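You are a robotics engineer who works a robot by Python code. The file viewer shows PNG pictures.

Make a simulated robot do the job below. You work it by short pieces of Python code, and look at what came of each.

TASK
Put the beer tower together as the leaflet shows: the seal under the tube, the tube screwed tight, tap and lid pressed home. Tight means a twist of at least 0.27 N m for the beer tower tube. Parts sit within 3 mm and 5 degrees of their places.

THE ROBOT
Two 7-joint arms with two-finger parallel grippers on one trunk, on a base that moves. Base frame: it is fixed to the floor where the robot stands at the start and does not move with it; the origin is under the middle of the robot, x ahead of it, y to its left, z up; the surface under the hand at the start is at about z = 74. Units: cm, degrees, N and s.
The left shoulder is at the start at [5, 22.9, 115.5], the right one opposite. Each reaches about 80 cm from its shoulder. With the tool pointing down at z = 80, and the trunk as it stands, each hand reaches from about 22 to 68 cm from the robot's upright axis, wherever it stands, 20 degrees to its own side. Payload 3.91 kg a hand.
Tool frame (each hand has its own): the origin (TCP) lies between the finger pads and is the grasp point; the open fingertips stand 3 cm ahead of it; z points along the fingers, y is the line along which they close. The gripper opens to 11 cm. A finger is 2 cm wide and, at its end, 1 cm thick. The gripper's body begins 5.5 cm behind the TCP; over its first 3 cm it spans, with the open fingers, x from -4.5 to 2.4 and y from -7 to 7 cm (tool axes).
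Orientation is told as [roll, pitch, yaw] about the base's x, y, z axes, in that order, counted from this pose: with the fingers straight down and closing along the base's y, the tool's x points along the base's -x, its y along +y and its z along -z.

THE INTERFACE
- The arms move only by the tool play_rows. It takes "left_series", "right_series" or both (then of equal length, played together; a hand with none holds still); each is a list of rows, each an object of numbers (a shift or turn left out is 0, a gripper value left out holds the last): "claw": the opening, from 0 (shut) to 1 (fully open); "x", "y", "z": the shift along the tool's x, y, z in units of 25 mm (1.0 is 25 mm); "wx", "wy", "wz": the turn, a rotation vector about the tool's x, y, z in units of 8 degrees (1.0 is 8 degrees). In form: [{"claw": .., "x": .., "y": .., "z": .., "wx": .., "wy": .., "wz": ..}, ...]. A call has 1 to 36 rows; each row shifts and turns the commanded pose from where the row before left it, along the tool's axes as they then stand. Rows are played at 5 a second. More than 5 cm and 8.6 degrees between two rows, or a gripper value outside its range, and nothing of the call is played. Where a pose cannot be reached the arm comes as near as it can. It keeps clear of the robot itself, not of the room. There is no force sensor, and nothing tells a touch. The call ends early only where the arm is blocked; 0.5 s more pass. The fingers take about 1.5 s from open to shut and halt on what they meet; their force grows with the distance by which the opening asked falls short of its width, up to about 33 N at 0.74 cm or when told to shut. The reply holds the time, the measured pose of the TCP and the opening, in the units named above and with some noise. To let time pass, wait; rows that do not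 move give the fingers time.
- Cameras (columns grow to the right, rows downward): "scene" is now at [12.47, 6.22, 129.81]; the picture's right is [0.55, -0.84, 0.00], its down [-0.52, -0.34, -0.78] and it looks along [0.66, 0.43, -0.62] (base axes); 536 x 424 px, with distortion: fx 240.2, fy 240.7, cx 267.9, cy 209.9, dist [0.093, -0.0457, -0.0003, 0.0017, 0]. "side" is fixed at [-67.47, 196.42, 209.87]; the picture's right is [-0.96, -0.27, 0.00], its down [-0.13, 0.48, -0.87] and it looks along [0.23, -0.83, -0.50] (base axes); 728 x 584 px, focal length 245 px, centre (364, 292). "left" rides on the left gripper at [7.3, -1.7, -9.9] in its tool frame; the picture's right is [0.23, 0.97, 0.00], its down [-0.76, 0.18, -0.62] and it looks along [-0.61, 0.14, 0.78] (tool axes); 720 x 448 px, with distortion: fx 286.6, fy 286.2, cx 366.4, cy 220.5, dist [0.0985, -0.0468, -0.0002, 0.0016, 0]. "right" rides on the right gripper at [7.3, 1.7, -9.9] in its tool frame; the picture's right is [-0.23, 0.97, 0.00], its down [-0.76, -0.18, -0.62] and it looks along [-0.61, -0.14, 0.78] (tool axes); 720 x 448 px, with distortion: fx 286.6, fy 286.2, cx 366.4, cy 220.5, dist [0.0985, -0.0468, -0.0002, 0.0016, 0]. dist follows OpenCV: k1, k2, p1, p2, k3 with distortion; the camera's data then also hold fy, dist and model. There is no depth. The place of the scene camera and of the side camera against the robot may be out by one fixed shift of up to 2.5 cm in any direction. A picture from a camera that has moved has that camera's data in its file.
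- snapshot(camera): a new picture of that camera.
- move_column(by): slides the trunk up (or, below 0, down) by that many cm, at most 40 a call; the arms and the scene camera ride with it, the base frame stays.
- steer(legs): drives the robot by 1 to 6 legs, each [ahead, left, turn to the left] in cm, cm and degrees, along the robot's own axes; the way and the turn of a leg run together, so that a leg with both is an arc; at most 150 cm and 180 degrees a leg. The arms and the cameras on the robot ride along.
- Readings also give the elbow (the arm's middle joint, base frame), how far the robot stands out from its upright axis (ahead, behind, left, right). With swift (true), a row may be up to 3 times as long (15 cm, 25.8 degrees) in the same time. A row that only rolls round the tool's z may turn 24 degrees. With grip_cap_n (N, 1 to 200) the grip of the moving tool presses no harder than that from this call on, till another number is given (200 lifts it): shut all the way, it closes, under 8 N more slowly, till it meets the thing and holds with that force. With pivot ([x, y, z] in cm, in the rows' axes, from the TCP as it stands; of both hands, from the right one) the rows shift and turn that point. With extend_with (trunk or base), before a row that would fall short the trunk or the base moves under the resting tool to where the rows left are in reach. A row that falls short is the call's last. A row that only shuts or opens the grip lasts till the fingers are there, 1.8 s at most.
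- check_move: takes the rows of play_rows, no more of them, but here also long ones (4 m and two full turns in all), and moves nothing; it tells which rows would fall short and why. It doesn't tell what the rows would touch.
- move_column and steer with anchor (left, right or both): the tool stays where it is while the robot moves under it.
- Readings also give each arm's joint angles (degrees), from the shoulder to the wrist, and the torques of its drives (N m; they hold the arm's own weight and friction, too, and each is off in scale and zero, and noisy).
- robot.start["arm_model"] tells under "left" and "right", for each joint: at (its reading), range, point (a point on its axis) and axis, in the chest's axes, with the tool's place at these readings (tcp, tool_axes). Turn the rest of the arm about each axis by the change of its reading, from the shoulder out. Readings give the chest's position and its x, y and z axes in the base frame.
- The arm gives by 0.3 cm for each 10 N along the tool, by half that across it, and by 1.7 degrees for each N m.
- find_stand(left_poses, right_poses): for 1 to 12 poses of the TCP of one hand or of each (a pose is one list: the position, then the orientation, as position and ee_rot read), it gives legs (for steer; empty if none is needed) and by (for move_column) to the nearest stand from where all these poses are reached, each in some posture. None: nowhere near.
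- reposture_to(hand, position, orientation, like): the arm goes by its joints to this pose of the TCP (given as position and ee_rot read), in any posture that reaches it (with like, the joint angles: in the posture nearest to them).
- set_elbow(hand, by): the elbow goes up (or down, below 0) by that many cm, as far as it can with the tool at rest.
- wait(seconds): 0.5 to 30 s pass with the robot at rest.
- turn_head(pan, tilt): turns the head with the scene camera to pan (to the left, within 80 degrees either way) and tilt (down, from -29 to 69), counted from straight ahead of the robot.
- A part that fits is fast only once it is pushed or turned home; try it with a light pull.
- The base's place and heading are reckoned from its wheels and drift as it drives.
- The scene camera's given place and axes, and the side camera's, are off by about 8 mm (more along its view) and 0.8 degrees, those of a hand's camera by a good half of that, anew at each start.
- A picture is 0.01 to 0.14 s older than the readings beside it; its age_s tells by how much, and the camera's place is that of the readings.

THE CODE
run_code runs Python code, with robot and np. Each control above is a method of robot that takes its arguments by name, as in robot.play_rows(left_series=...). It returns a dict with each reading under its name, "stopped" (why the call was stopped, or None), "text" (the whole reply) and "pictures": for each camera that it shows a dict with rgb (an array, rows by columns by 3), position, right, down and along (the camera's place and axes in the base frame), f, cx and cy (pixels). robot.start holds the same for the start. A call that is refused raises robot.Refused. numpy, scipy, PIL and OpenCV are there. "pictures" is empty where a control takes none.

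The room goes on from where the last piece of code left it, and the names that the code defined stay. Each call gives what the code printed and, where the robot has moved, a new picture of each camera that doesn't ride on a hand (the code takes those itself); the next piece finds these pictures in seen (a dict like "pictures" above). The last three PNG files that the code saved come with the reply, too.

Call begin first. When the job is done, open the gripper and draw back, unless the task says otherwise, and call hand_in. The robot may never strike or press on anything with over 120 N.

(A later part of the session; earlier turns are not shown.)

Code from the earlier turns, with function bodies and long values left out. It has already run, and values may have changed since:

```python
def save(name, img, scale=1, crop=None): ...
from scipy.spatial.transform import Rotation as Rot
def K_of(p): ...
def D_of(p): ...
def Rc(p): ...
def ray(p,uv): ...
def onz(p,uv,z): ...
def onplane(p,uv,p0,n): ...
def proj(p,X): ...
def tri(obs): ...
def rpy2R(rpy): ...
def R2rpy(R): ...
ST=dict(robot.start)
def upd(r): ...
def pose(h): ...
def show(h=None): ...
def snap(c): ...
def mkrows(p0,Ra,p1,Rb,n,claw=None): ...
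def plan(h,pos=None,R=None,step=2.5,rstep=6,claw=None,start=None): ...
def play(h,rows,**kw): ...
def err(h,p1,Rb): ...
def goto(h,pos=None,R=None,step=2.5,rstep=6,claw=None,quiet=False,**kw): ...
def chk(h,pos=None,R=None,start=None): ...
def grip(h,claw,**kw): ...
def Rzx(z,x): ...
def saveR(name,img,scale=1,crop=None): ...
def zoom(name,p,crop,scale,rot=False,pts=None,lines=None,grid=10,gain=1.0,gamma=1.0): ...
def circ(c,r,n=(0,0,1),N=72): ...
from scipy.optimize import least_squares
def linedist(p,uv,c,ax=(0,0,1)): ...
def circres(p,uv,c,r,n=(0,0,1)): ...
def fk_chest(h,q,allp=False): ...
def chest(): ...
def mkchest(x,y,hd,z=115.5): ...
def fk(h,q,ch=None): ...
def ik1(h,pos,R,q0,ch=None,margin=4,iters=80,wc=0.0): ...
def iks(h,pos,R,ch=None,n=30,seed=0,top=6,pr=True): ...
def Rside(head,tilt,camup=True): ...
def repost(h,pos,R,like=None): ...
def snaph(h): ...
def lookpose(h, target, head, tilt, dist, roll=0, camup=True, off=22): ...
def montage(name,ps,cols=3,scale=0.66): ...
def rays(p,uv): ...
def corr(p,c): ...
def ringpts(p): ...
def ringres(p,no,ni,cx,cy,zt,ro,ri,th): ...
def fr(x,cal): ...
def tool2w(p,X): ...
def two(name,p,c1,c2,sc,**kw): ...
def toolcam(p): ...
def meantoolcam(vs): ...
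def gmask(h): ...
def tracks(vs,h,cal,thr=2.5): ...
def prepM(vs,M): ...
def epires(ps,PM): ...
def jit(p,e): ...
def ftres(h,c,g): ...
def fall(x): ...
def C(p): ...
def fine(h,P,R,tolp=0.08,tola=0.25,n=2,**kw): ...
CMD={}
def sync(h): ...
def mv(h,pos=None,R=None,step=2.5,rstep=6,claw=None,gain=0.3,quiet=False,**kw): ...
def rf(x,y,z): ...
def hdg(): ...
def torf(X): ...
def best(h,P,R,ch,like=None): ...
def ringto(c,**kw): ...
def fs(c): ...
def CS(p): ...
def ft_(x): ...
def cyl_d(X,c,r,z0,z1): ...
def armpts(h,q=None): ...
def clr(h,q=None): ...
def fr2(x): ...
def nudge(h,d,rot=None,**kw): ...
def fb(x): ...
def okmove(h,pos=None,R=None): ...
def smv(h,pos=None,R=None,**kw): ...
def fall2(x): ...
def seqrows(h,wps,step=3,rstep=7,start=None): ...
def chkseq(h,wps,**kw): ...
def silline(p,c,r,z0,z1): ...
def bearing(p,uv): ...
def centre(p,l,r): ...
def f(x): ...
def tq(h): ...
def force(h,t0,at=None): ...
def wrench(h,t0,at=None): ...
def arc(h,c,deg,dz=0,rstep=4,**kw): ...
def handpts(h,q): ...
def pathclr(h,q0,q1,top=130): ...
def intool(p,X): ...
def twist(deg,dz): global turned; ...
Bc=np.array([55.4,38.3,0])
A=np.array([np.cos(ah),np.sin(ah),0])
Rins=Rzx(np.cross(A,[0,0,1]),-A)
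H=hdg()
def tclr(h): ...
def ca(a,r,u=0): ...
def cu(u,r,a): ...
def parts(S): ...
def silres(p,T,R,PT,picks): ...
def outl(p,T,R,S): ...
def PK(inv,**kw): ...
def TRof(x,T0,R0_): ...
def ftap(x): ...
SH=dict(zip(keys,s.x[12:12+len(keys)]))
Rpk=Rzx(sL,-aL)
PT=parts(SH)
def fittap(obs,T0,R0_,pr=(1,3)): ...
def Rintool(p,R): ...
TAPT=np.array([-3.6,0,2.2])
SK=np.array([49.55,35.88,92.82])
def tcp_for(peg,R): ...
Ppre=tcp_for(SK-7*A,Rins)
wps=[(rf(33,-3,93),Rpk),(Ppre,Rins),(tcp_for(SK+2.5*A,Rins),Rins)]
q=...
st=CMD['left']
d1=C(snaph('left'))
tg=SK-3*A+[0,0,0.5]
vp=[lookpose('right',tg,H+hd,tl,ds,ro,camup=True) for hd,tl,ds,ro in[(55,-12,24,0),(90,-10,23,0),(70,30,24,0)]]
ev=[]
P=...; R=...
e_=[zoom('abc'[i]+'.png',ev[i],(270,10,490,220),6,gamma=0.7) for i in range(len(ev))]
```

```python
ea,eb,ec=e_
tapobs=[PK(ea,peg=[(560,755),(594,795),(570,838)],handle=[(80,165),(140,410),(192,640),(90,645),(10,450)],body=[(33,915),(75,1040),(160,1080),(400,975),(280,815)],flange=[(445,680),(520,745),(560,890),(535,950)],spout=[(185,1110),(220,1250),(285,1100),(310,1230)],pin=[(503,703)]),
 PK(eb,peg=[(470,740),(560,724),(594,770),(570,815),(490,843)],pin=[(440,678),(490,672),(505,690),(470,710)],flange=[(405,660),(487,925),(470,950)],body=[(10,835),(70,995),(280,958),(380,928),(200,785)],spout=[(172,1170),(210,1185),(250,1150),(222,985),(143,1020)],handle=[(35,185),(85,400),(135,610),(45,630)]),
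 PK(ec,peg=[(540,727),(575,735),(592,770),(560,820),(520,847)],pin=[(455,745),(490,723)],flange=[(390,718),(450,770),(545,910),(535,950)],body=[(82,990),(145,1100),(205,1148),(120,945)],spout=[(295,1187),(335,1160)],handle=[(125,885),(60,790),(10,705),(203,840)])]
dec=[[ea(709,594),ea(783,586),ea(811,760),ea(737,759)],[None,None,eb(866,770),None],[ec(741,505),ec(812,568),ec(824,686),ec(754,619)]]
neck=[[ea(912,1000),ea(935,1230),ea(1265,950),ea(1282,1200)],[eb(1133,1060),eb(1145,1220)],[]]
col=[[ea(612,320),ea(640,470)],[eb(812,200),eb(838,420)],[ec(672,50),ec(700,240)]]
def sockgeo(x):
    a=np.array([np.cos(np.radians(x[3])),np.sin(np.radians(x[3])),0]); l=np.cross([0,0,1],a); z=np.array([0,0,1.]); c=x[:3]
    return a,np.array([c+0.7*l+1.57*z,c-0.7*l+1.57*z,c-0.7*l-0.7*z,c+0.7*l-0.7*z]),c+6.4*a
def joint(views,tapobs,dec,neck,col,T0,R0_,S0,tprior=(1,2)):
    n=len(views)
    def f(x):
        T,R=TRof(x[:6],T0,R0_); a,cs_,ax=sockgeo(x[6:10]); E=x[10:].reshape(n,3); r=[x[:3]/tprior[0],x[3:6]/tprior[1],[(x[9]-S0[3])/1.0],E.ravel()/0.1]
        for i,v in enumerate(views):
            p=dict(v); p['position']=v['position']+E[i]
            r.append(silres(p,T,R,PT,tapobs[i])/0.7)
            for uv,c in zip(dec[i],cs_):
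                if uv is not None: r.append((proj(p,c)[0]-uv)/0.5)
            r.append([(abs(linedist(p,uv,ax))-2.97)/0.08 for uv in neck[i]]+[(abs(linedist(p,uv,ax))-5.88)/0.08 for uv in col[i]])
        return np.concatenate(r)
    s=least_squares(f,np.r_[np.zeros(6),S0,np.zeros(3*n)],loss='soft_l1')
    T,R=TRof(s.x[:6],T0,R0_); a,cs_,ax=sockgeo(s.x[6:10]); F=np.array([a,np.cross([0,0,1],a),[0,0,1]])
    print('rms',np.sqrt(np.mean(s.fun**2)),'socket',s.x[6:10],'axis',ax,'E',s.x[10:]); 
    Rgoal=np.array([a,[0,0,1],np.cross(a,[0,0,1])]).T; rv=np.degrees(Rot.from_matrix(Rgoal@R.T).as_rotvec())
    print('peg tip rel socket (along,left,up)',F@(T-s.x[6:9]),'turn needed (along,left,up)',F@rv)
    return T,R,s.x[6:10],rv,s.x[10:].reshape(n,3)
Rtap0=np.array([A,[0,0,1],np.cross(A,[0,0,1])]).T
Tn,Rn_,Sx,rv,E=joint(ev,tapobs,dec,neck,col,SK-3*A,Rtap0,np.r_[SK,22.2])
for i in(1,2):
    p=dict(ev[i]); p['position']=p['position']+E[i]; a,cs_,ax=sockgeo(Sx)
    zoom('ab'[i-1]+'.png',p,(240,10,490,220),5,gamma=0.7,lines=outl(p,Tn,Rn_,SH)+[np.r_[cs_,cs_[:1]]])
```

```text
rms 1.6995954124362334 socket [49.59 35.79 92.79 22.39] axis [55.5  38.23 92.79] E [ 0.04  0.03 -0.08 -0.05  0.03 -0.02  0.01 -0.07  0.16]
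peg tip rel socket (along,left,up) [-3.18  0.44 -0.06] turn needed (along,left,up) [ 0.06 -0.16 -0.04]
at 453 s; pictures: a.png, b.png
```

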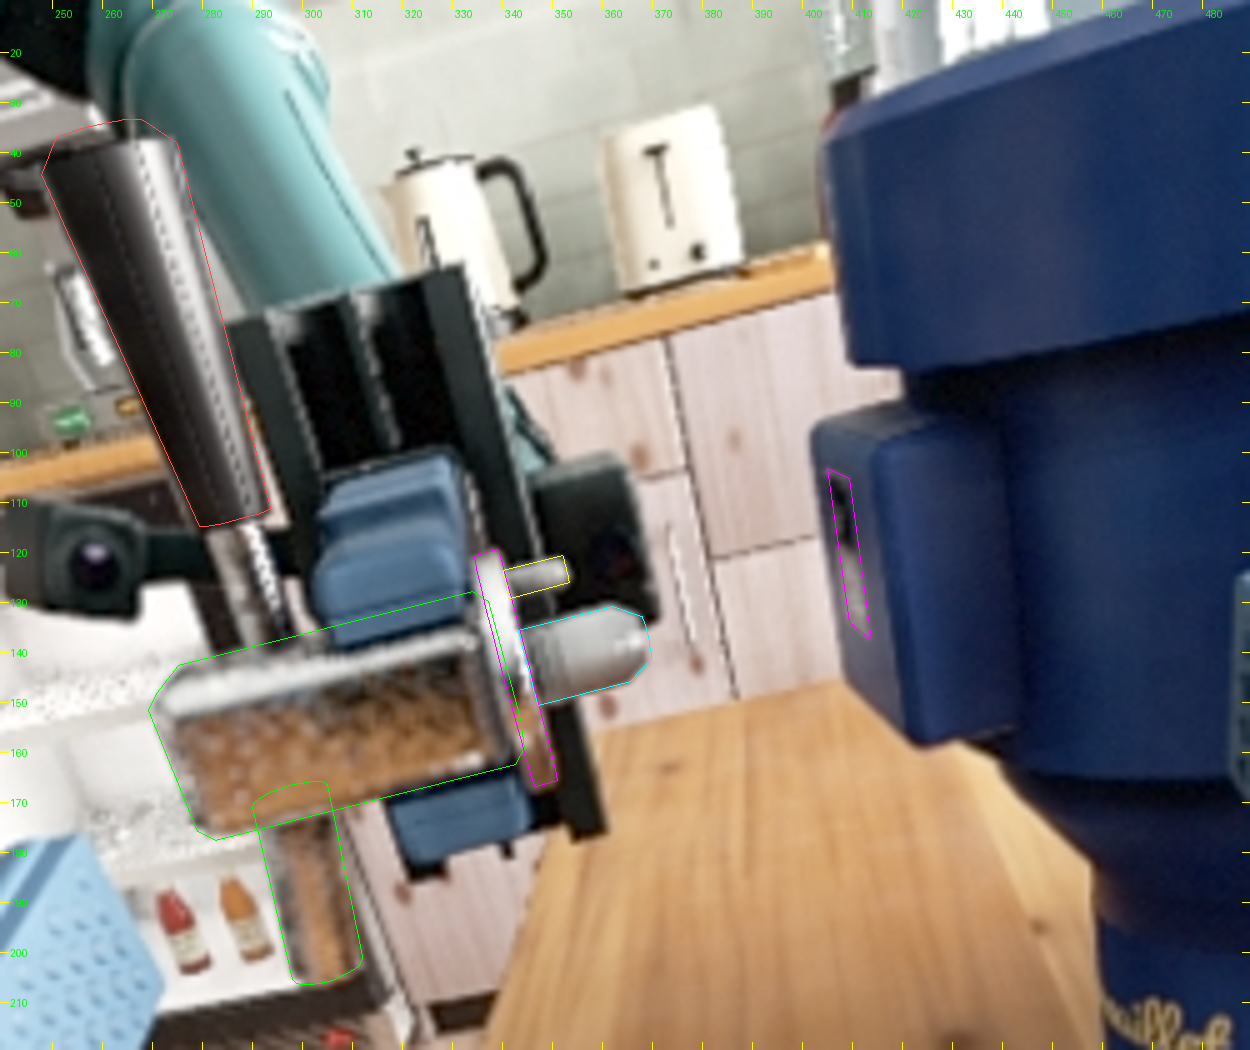

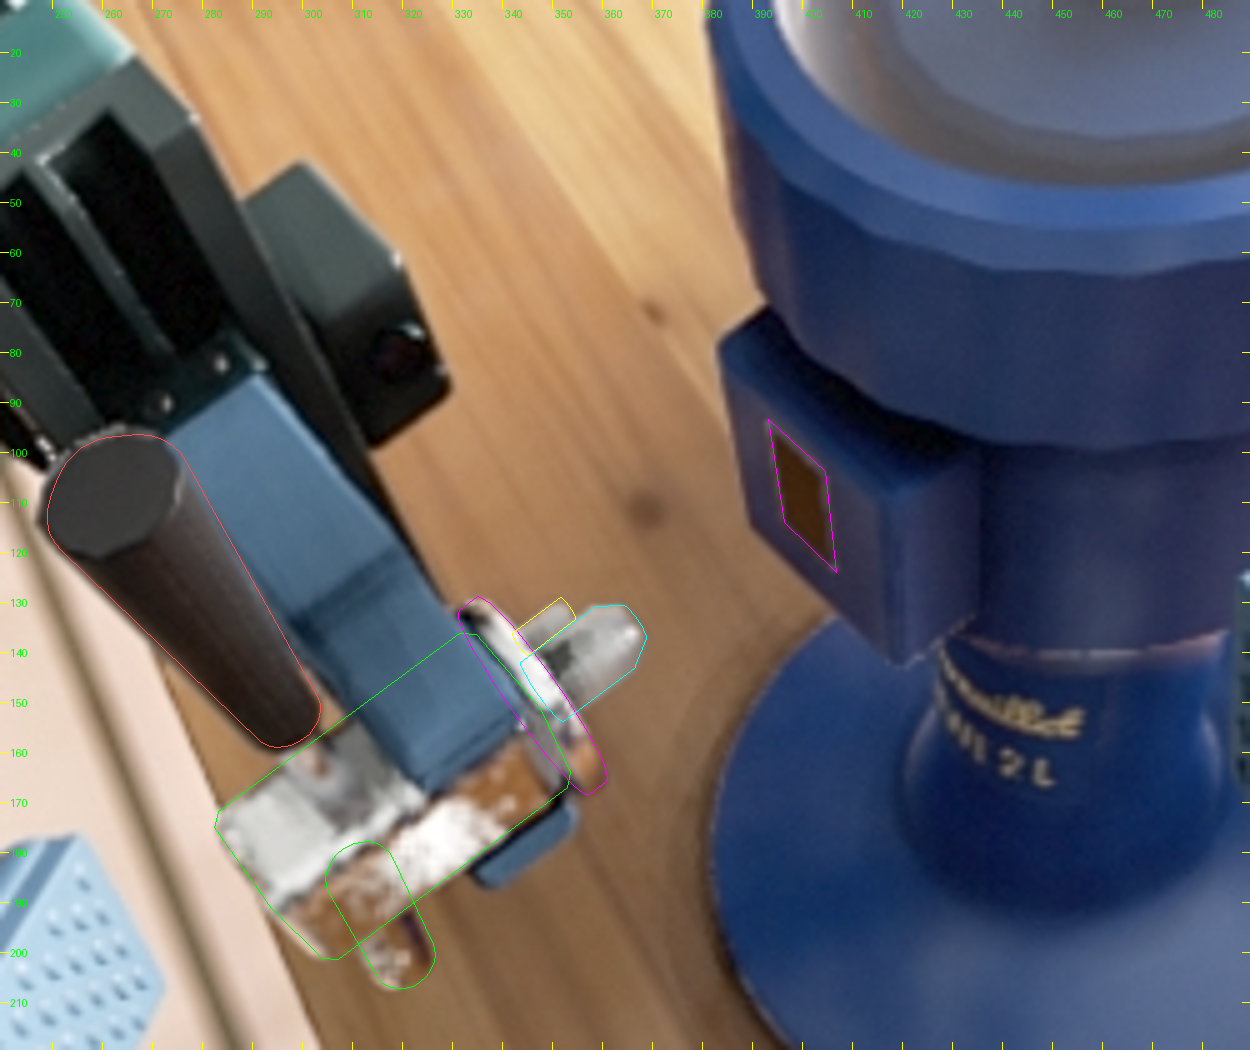

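```python
ah=np.radians(Sx[3]); A=np.array([np.cos(ah),np.sin(ah),0]); Lf=np.cross([0,0,1],A); SK=Sx[:3].copy()
nudge('left',-0.44*Lf+[0,0,0.06]); nudge('left',2.8*A,step=0.6); tl0=tq('left')
ev2=[C(snaph('right'))]
mv('right',*vp[1],step=1.5); upd(robot.wait(seconds=0.5)); ev2.append(C(snaph('right')))
mv('right',*vp[0],step=1.5); upd(robot.wait(seconds=0.5)); ev2.append(C(snaph('right')))
f_z=[zoom('abc'[i]+'.png',ev2[i],(300,50,470,210),7,gamma=0.7) for i in range(3)]
```

```text
left at [42.76, 34.98, 92.83] err [0.01 0.04 0.01] [ 0.1  -0.   -0.06] w 2.32 q [80.8, 54.7, -124.3, 112.2, -137.5, -37.6, -71.2]
left at [45.3, 35.99, 92.9] err [ 0.06  0.09 -0.06] [0.06 0.09 0.04] w 2.32 q [83.1, 52.0, -125.6, 106.6, -137.8, -41.0, -67.3]
right at [49.59, 23.66, 92.47] err [0.1  0.07 0.14] [-0.21  0.04  0.14] w 11.01 q [73.9, 43.2, -117.2, 92.1, -146.1, -56.1, 31.3]
right at [42.58, 23.12, 92.4] err [-0.    0.01 -0.01] [-0.05 -0.12  0.32] w 11.01 q [38.4, 53.2, -93.0, 121.7, -102.4, -38.2, -37.9]
at 460 s; pictures: scene, side, a.png, b.png, c.png
```

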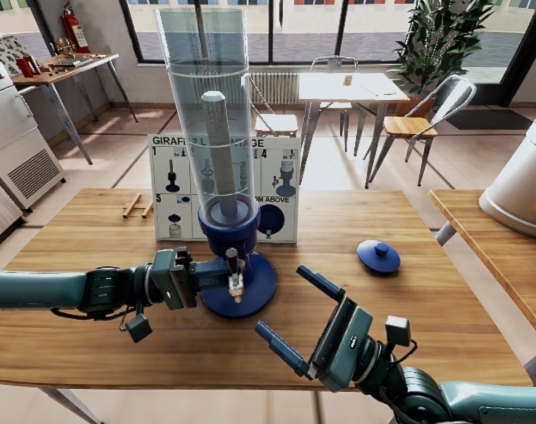

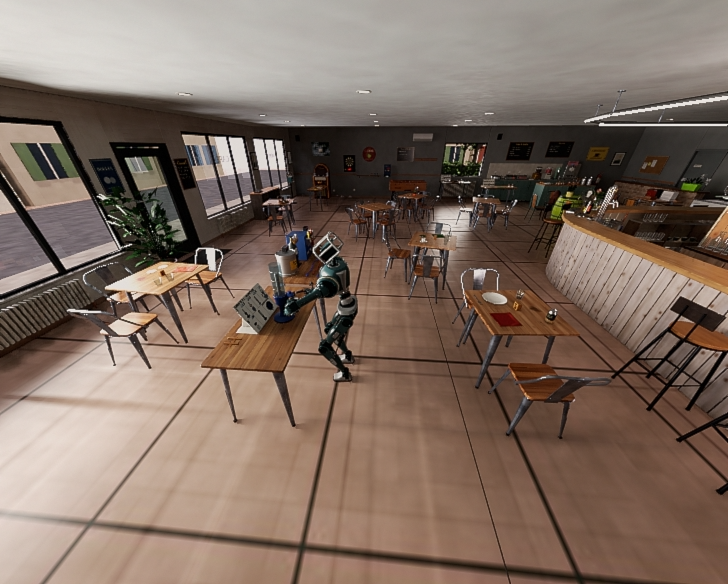

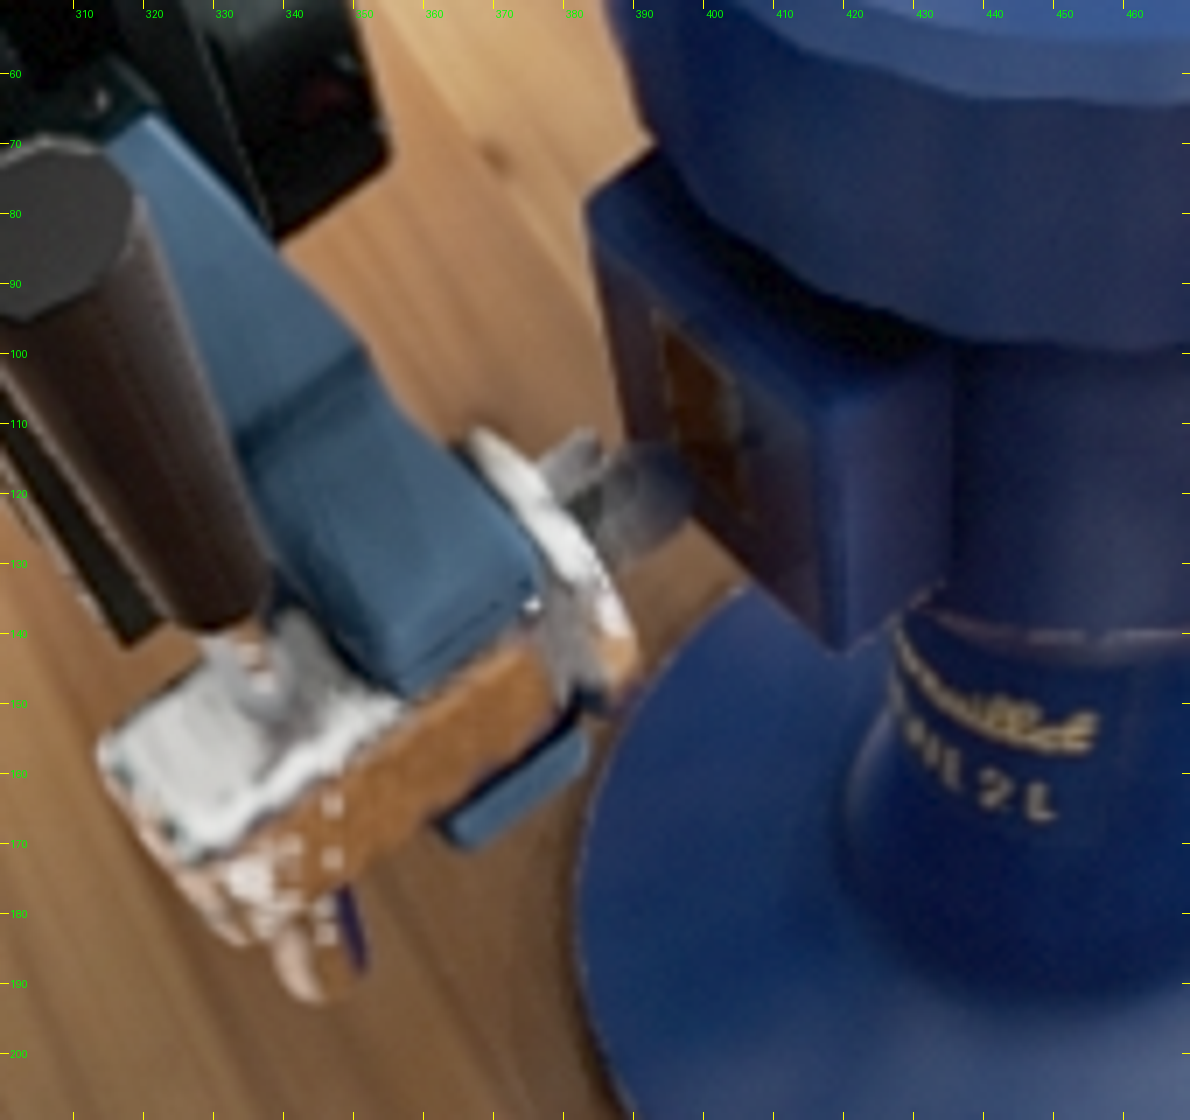

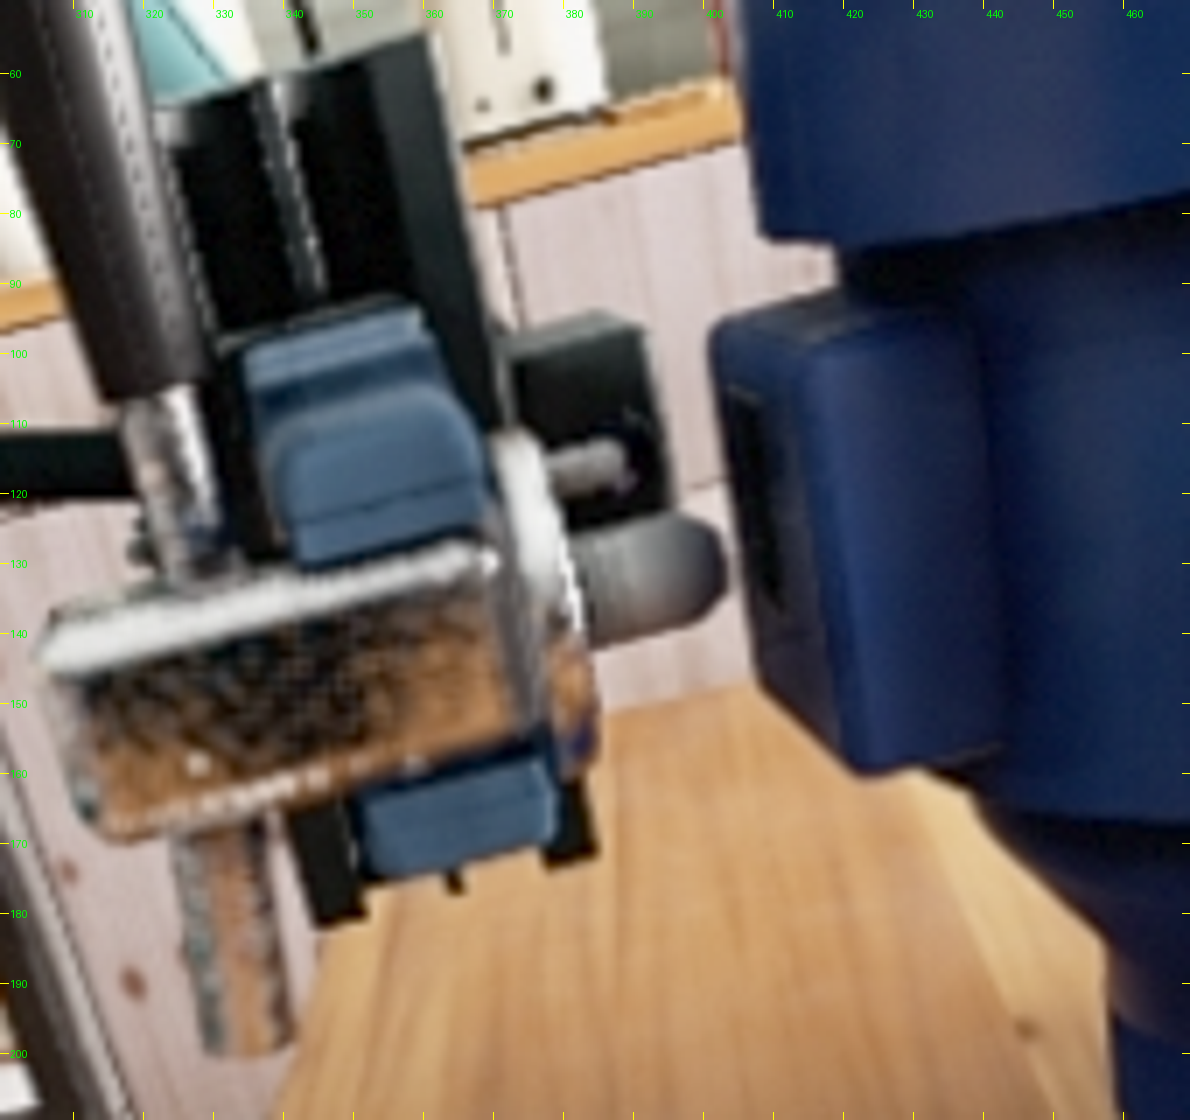

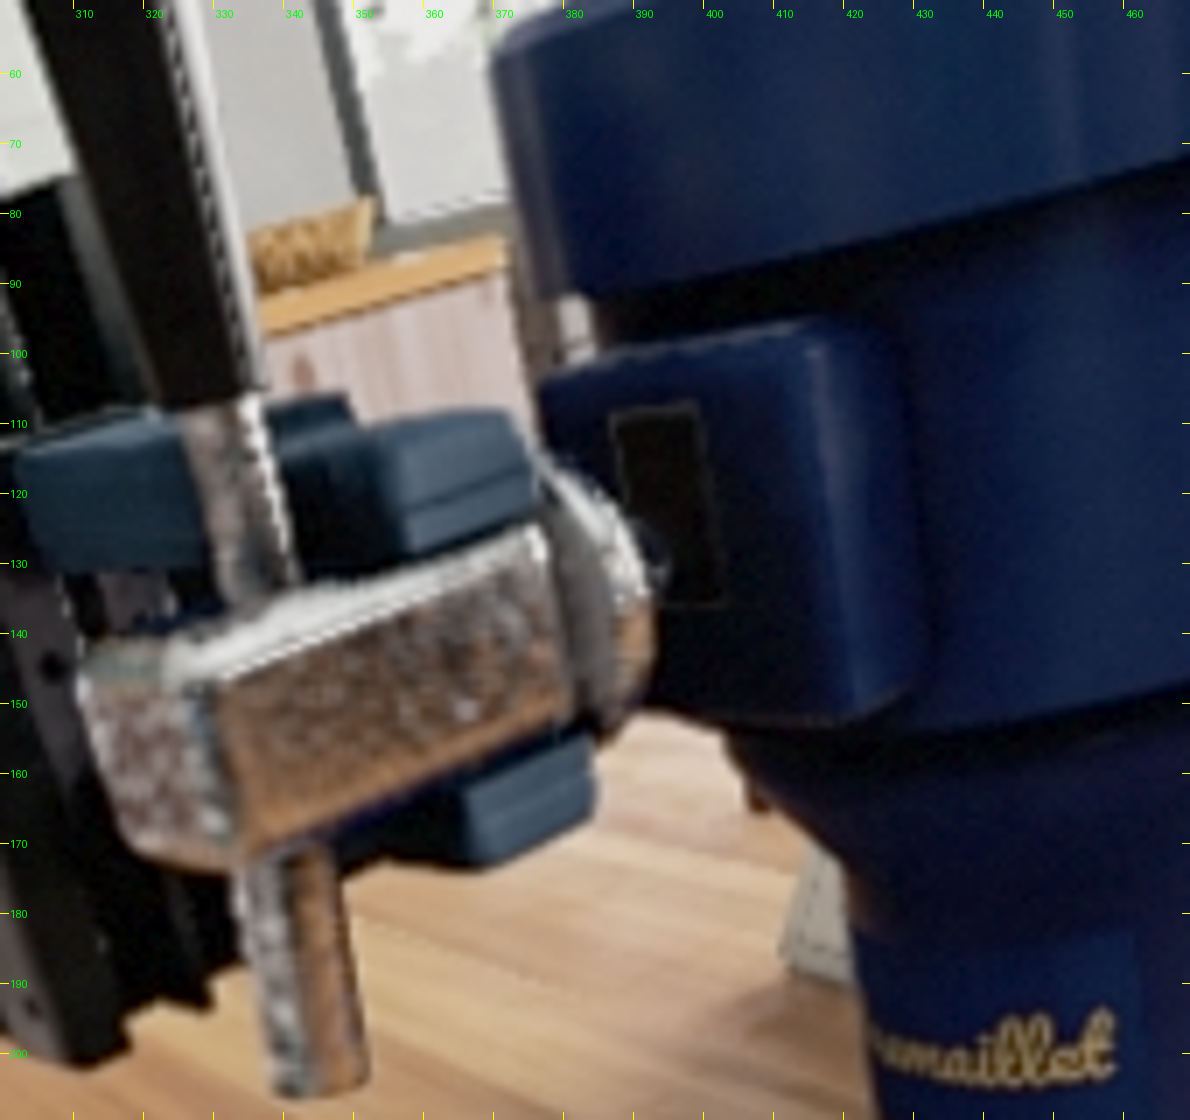

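```python
print(pose('left')); print(pose('right'))
print(A,Lf,SK,TAPT,H)
print(vp)
```

```text
(array([45.28, 35.98, 92.9 ]), array([[-0.93, -0.  ,  0.38],
       [-0.38,  0.  , -0.93],
       [ 0.  , -1.  , -0.  ]]))
(array([42.61, 23.13, 92.39]), array([[-0.08,  0.93,  0.37],
       [-0.19, -0.38,  0.91],
       [ 0.98, -0.  ,  0.21]]))
[0.92 0.38 0.  ] [-0.38  0.92  0.  ] [49.59 35.79 92.79] [-3.6  0.   2.2] 13.032839454367133
[(array([42.58, 23.13, 92.39]), array([[-0.08,  0.93,  0.37],
       [-0.19, -0.37,  0.91],
       [ 0.98,  0.  ,  0.21]])), (array([49.69, 23.73, 92.61]), array([[ 0.04,  0.97, -0.22],
       [-0.17,  0.23,  0.96],
       [ 0.98, -0.  ,  0.17]])), (array([ 46.03,  24.97, 100.88]), array([[ 0.06,  0.99,  0.11],
       [ 0.5 , -0.12,  0.86],
       [ 0.87,  0.  , -0.5 ]]))]
at 460 s; pictures: none, as the robot has not moved
```

```python
pR=C(snaph('right')); pL=C(snaph('left'))
save('a.png',pR['rgb'],1.6); save('b.png',pL['rgb'],1.6)
uv=proj(pR,SK)[0]; print(uv)
u,v=int(uv[0]),int(uv[1])
zoom('c.png',pR,(u-70,v-50,u+70,v+50),7,gamma=0.7)
print(tq('left'),tl0, force('left',tl0))
```

```text
[397.69 127.25]
[ 9.2   0.06  7.68  1.2   0.4  -0.91  0.  ] [ 8.74  0.23  7.83  1.42  0.56 -0.85 -0.03] [ 0.67 -0.39 -0.08]
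at 460 s; pictures: a.png, b.png, c.png
```

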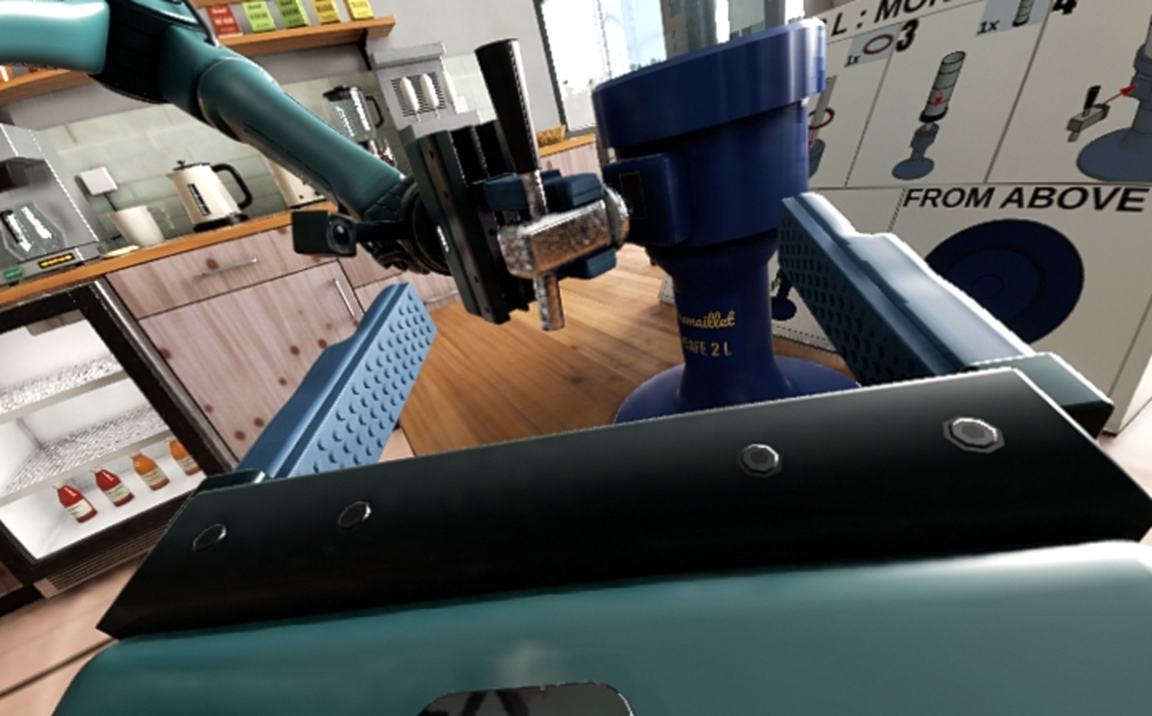

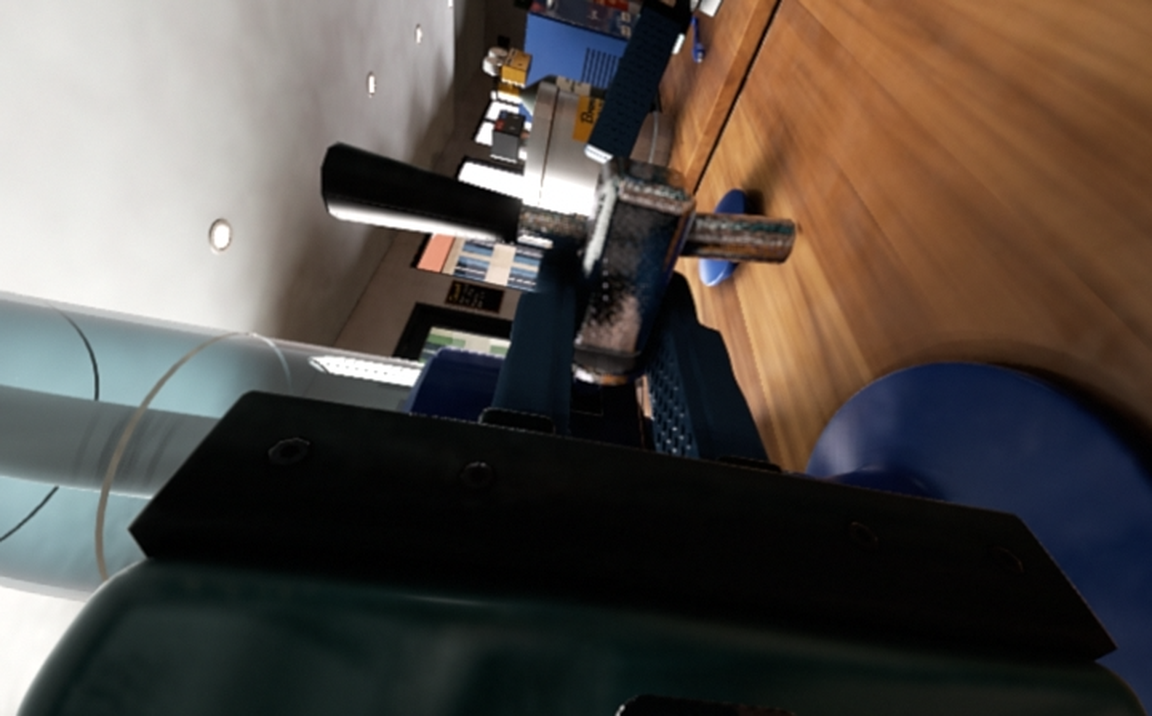

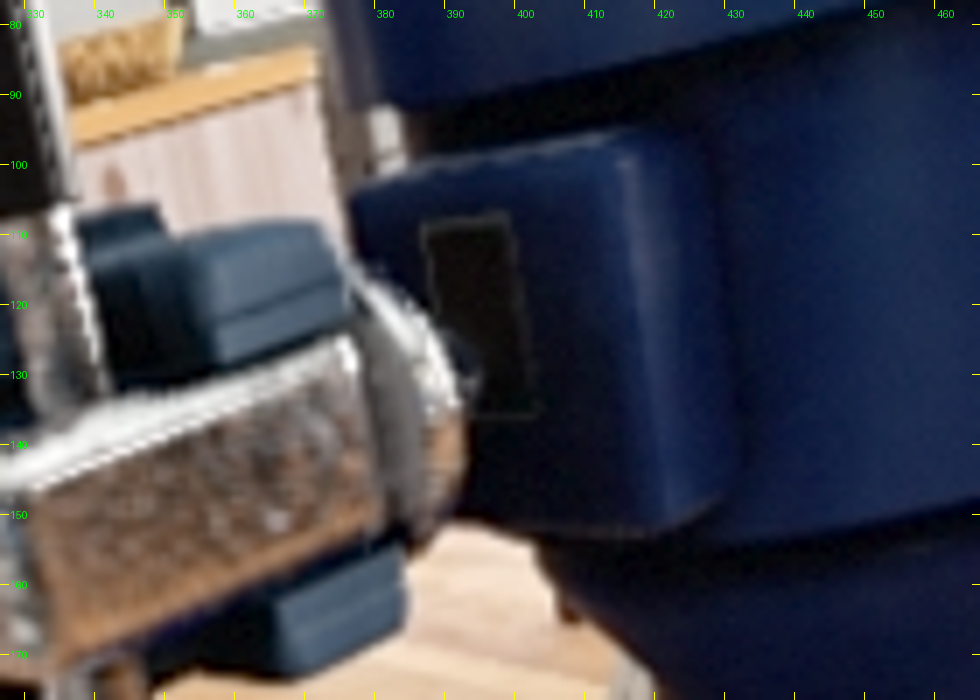

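```python
smv('right',*vp[1])
robot.wait(0.5)
def tqavg(h,n=6):
    T=[]
    for i in range(n):
        upd(robot.wait(0.5)); T.append(tq(h))
    return np.mean(T,0)
def look_sock(name,g=0.7,w=70,hh=50,s=7):
    p=C(snaph('right')); uv=proj(p,SK)[0]; u,v=int(uv[0]),int(uv[1])
    inv=zoom(name,p,(max(0,u-w),max(0,v-hh),u+w,v+hh),s,gamma=g); return p,inv
p0,_=look_sock('a.png')
for i in range(4):
    nudge('left',0.25*A,quiet=True)
    e,a=err('left',*CMD['left'])
    print(i,pose('left')[0],'err',e@A,e@Lf,e[2],a,'F',force('left',tl0))
p1,_=look_sock('b.png')
```

```text
right at [49.75, 23.77, 92.68] err [-0.06 -0.04 -0.07] [ 0.42 -0.04 -0.38] w 11.01 q [73.6, 43.3, -116.3, 91.8, -147.5, -55.8, 32.8]
Traceback (most recent call last):
  File "code103", line 2, in <module>
    robot.wait(0.5)
    ~~~~~~~~~~^^^^^
TypeError: Robot.__getattr__.<locals>.call() takes 0 positional arguments but 1 was given
at 462 s; pictures: scene, side
```

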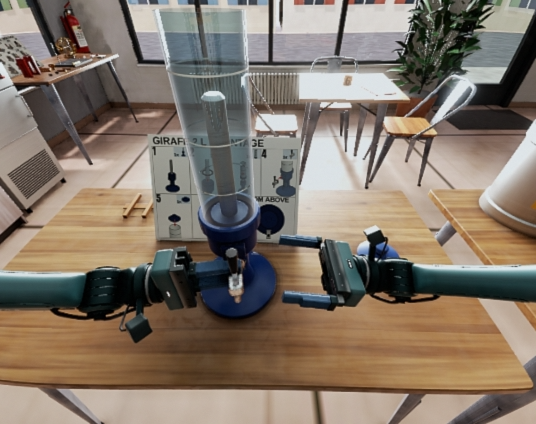

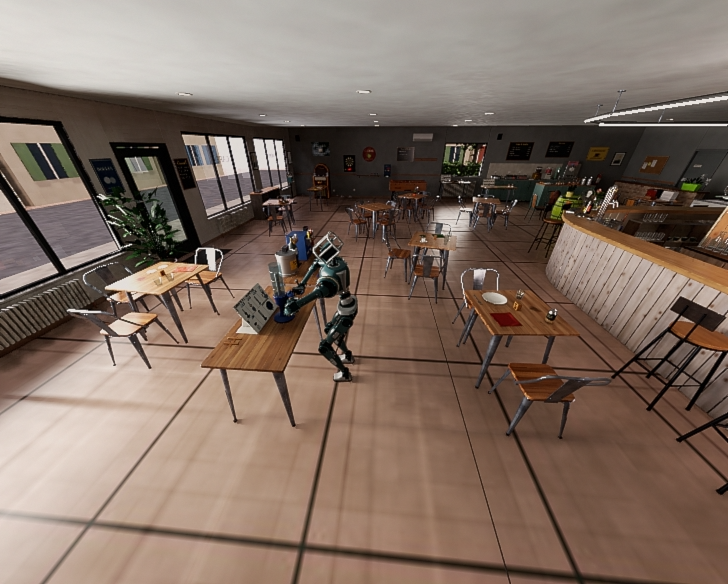

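```python
def tqavg(h,n=4):
    T=[]
    for i in range(n):
        upd(robot.wait(seconds=0.5)); T.append(tq(h))
    return np.mean(T,0)
def look_sock(name,g=0.7,w=70,hh=50,s=7):
    p=C(snaph('right')); uv=proj(p,SK)[0]; u,v=int(uv[0]),int(uv[1])
    inv=zoom(name,p,(max(0,u-w),max(0,v-hh),u+w,v+hh),s,gamma=g); return p,inv
tl0=tqavg('left')
p0,_=look_sock('a.png')
for i in range(3):
    nudge('left',0.25*A,quiet=True)
    e,a=err('left',*CMD['left'])
    print(i,pose('left')[0],'err',e@A,e@Lf,e[2],a,'F',force('left',tl0))
p1,_=look_sock('b.png')
```

```text
0 [45.54 36.02 92.77] err 0.10908961387054471 0.12486878128685021 0.07099999999999795 [0.06 0.09 0.04] F [-1.48  0.88  0.01]
1 [45.8  36.24 92.89] err 0.034895738220963236 0.02047370960573571 -0.049000000000006594 [0.06 0.09 0.04] F [ 0.14 -0.35  0.32]
2 [46.09 36.17 92.81] err 0.04341273462762486 0.1956477915229676 0.0309999999999917 [ 0.06  0.09 -0.06] F [-0.41  0.41 -0.14]
at 466 s; pictures: scene, side, a.png, b.png
```

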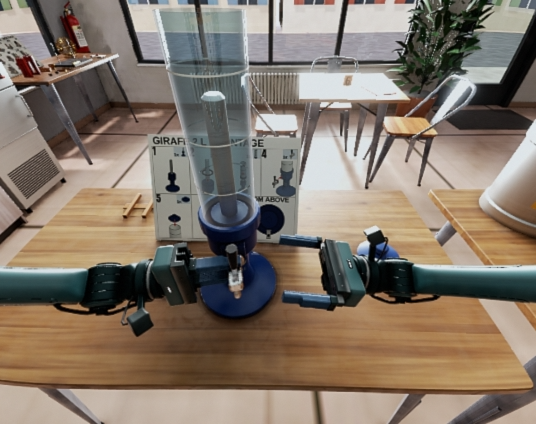

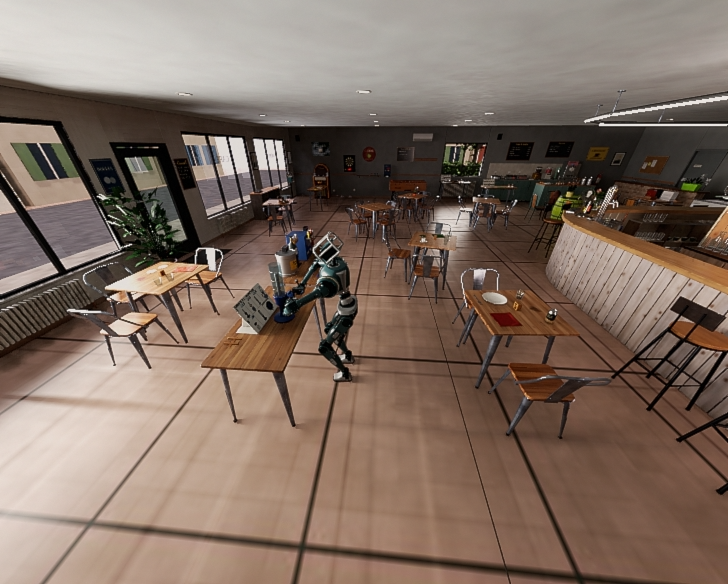

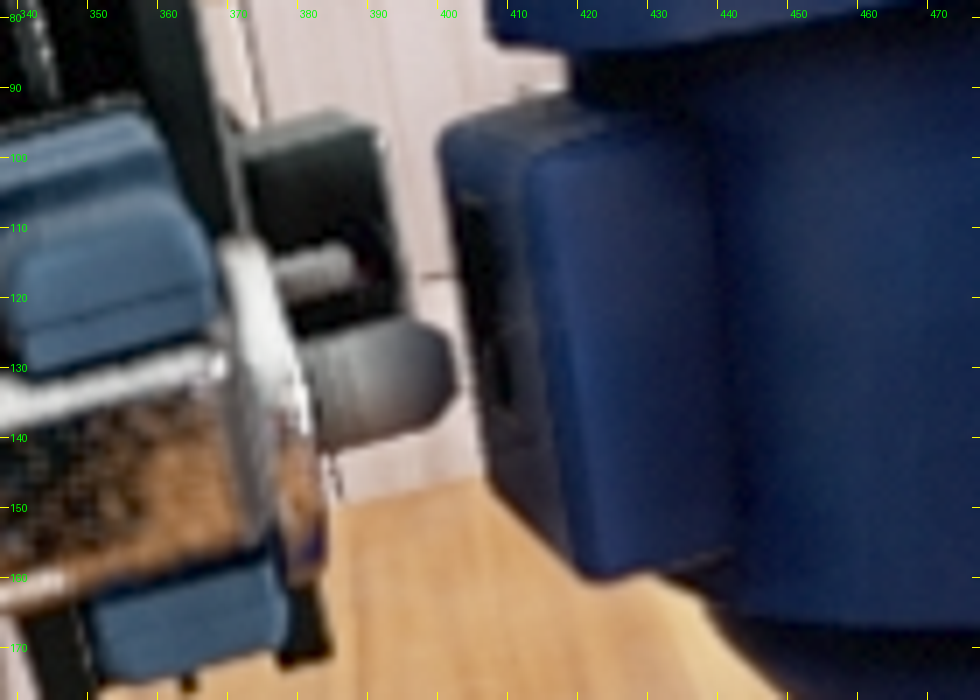

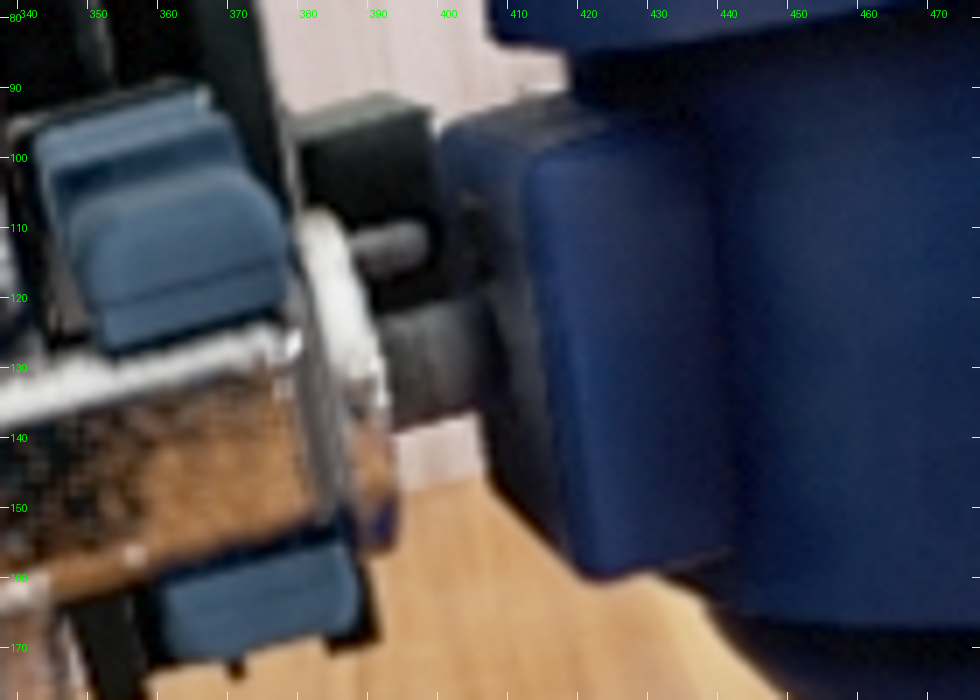

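```python
for i in range(3):
    nudge('left',0.25*A,quiet=True)
    e,a=err('left',*CMD['left']); F=force('left',tl0)
    print(i,pose('left')[0],'err',e@A,e@Lf,e[2],a,'F',F)
    if np.linalg.norm(F)>2.5: break
p2,_=look_sock('b.png')
print(tqavg('left')-tl0, force('left',tl0))
```

```text
0 [46.32 36.31 92.76] err 0.027426741940349872 0.15379744272912974 0.08099999999998886 [0.06 0.09 0.04] F [-0.89  0.13 -0.17]
1 [46.57 36.55 92.82] err -0.0451380427241371 0.027101114075322313 0.021000000000000796 [0.06 0.09 0.04] F [-1.45  0.49 -0.01]
2 [46.62 36.56 92.81] err 0.15482173734486837 0.03689786809172539 0.0309999999999917 [ 0.06  0.09 -0.06] F [-1.25  0.63  0.73]
[ 0.12 -0.17 -0.18 -0.07 -0.01  0.09  0.02] [-0.18  0.29  0.5 ]
at 469 s; pictures: scene, side, b.png
```

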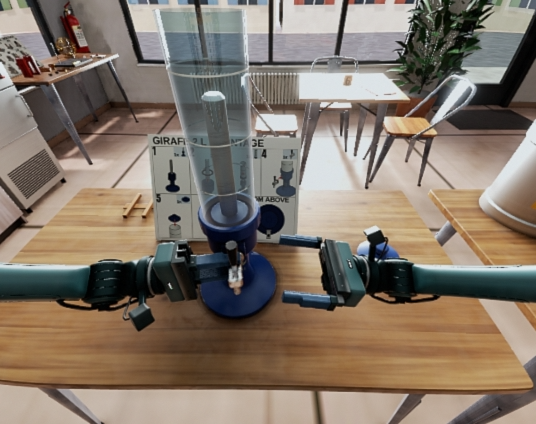

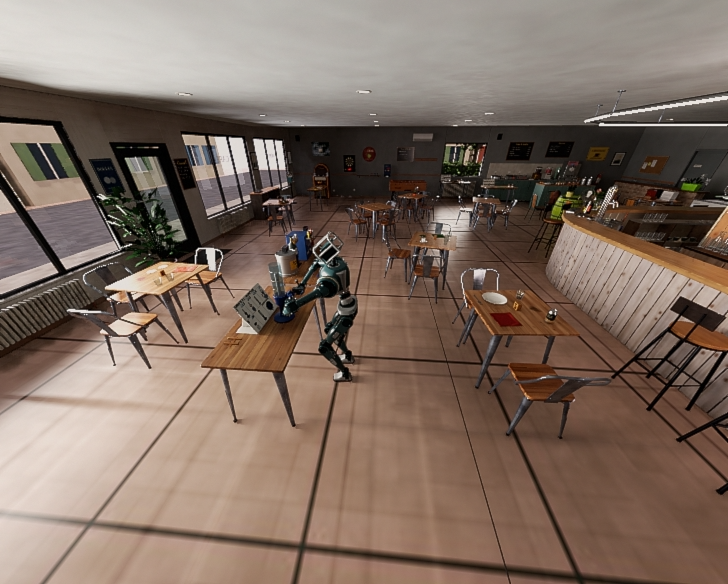

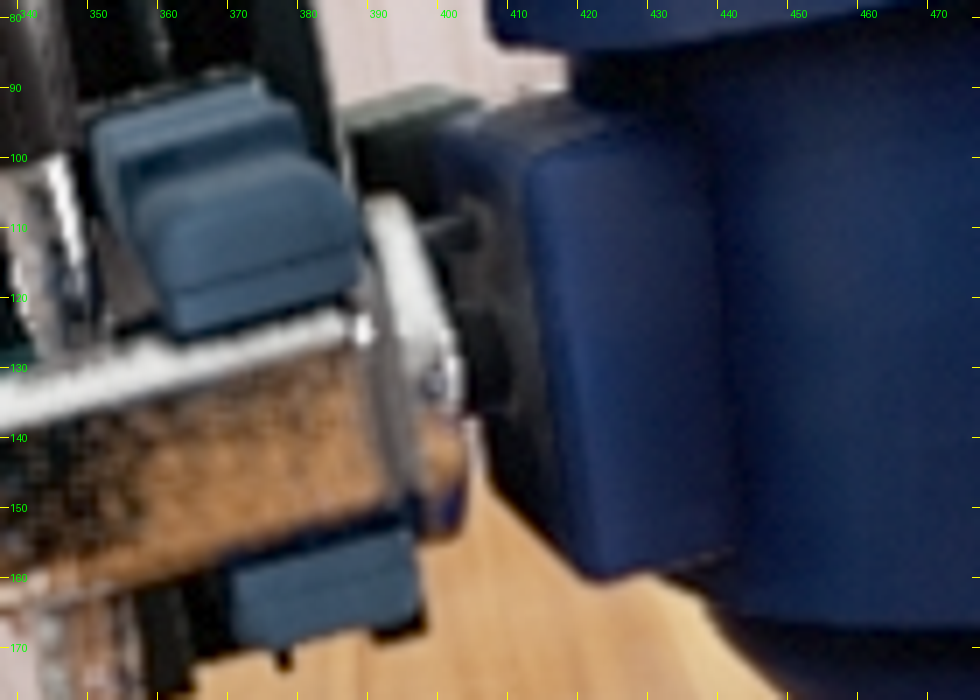

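```python
for i in range(4):
    nudge('left',0.15*A,quiet=True)
    e,a=err('left',*CMD['left']); F=force('left',tl0)
    print(i,pose('left')[0],'err',e@A,e@Lf,e[2],a,'F',F)
    if np.linalg.norm(F)>2.5: break
p3,_=look_sock('b.png')
print(tqavg('left')-tl0, force('left',tl0))
```

```text
0 [46.82 36.55 92.87] err 0.12370393262341249 0.12231648908785783 -0.029000000000010573 [0.06 0.09 0.04] F [-1.6   0.67  0.72]
1 [47.04 36.68 92.83] err 0.020772875922739954 0.085903846279614 0.01099999999999568 [0.06 0.09 0.04] F [-1.29  0.65  0.64]
2 [47.13 36.78 92.81] err 0.0494698370428411 0.027718171423146608 0.0309999999999917 [ 0.06  0.09 -0.06] F [-0.9   0.54  0.7 ]
3 [47.33 36.7  92.79] err 0.045012337324900016 0.1778610393219554 0.05099999999998772 [ 0.06  0.09 -0.06] F [-1.13  0.67  0.67]
[ 0.25 -0.24 -0.09 -0.26  0.09  0.2   0.03] [-1.19  0.55  0.73]
at 473 s; pictures: scene, side, b.png
```

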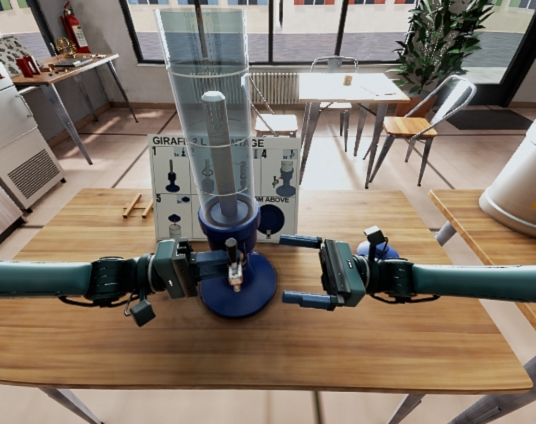

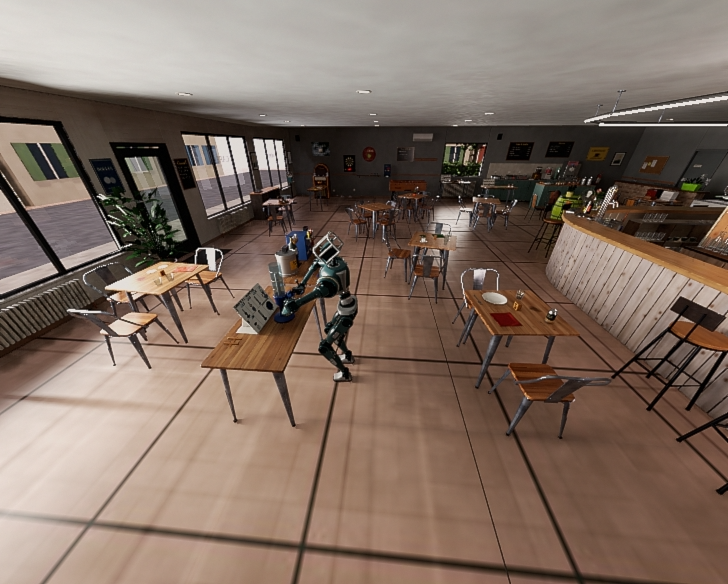

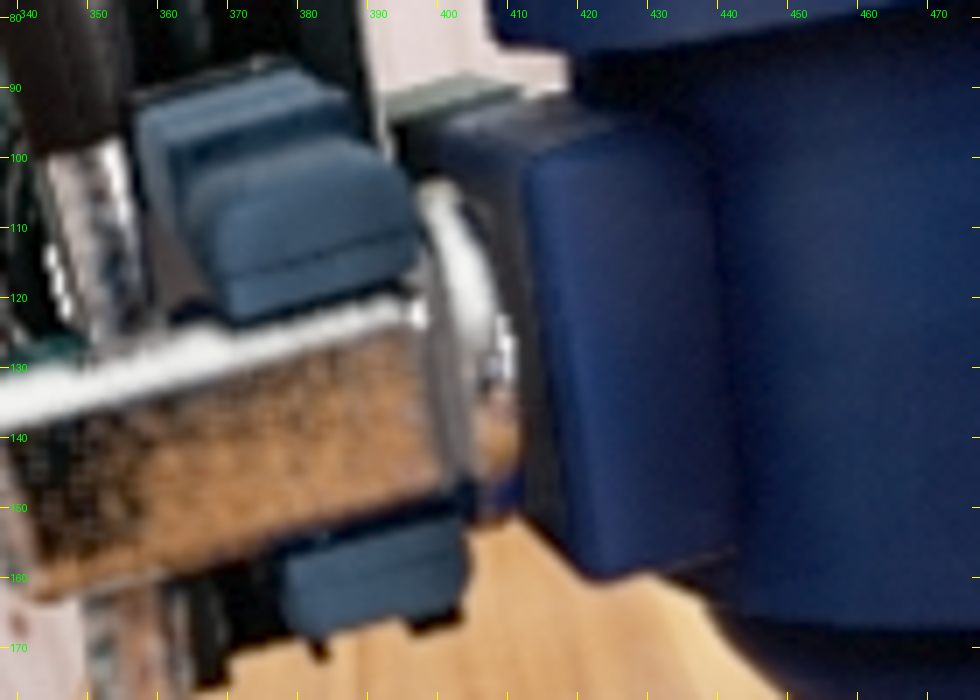

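```python
NK=np.array([55.45,38.28,83.2])
for hd in [100,105,112]:
    Rn=Rside(hd,15); Pn=NK-1.5*Rn[:,2]; zh=np.array([np.cos(np.radians(hd)),np.sin(np.radians(hd)),0])
    print(hd,Pn)
    chkseq('right',[(Pn-12*zh+[0,0,4],Rn),(Pn-11*zh,Rn),(Pn,Rn)])
p=C(snaph('right')); save('a.png',p['rgb'],1.6)
```

```text
100 [55.7  36.85 83.59]
8 every row is in reach
105 [55.83 36.88 83.59]
8 every row is in reach
112 [55.99 36.94 83.59]
8 every row is in reach
at 473 s; pictures: scene, side, a.png
```

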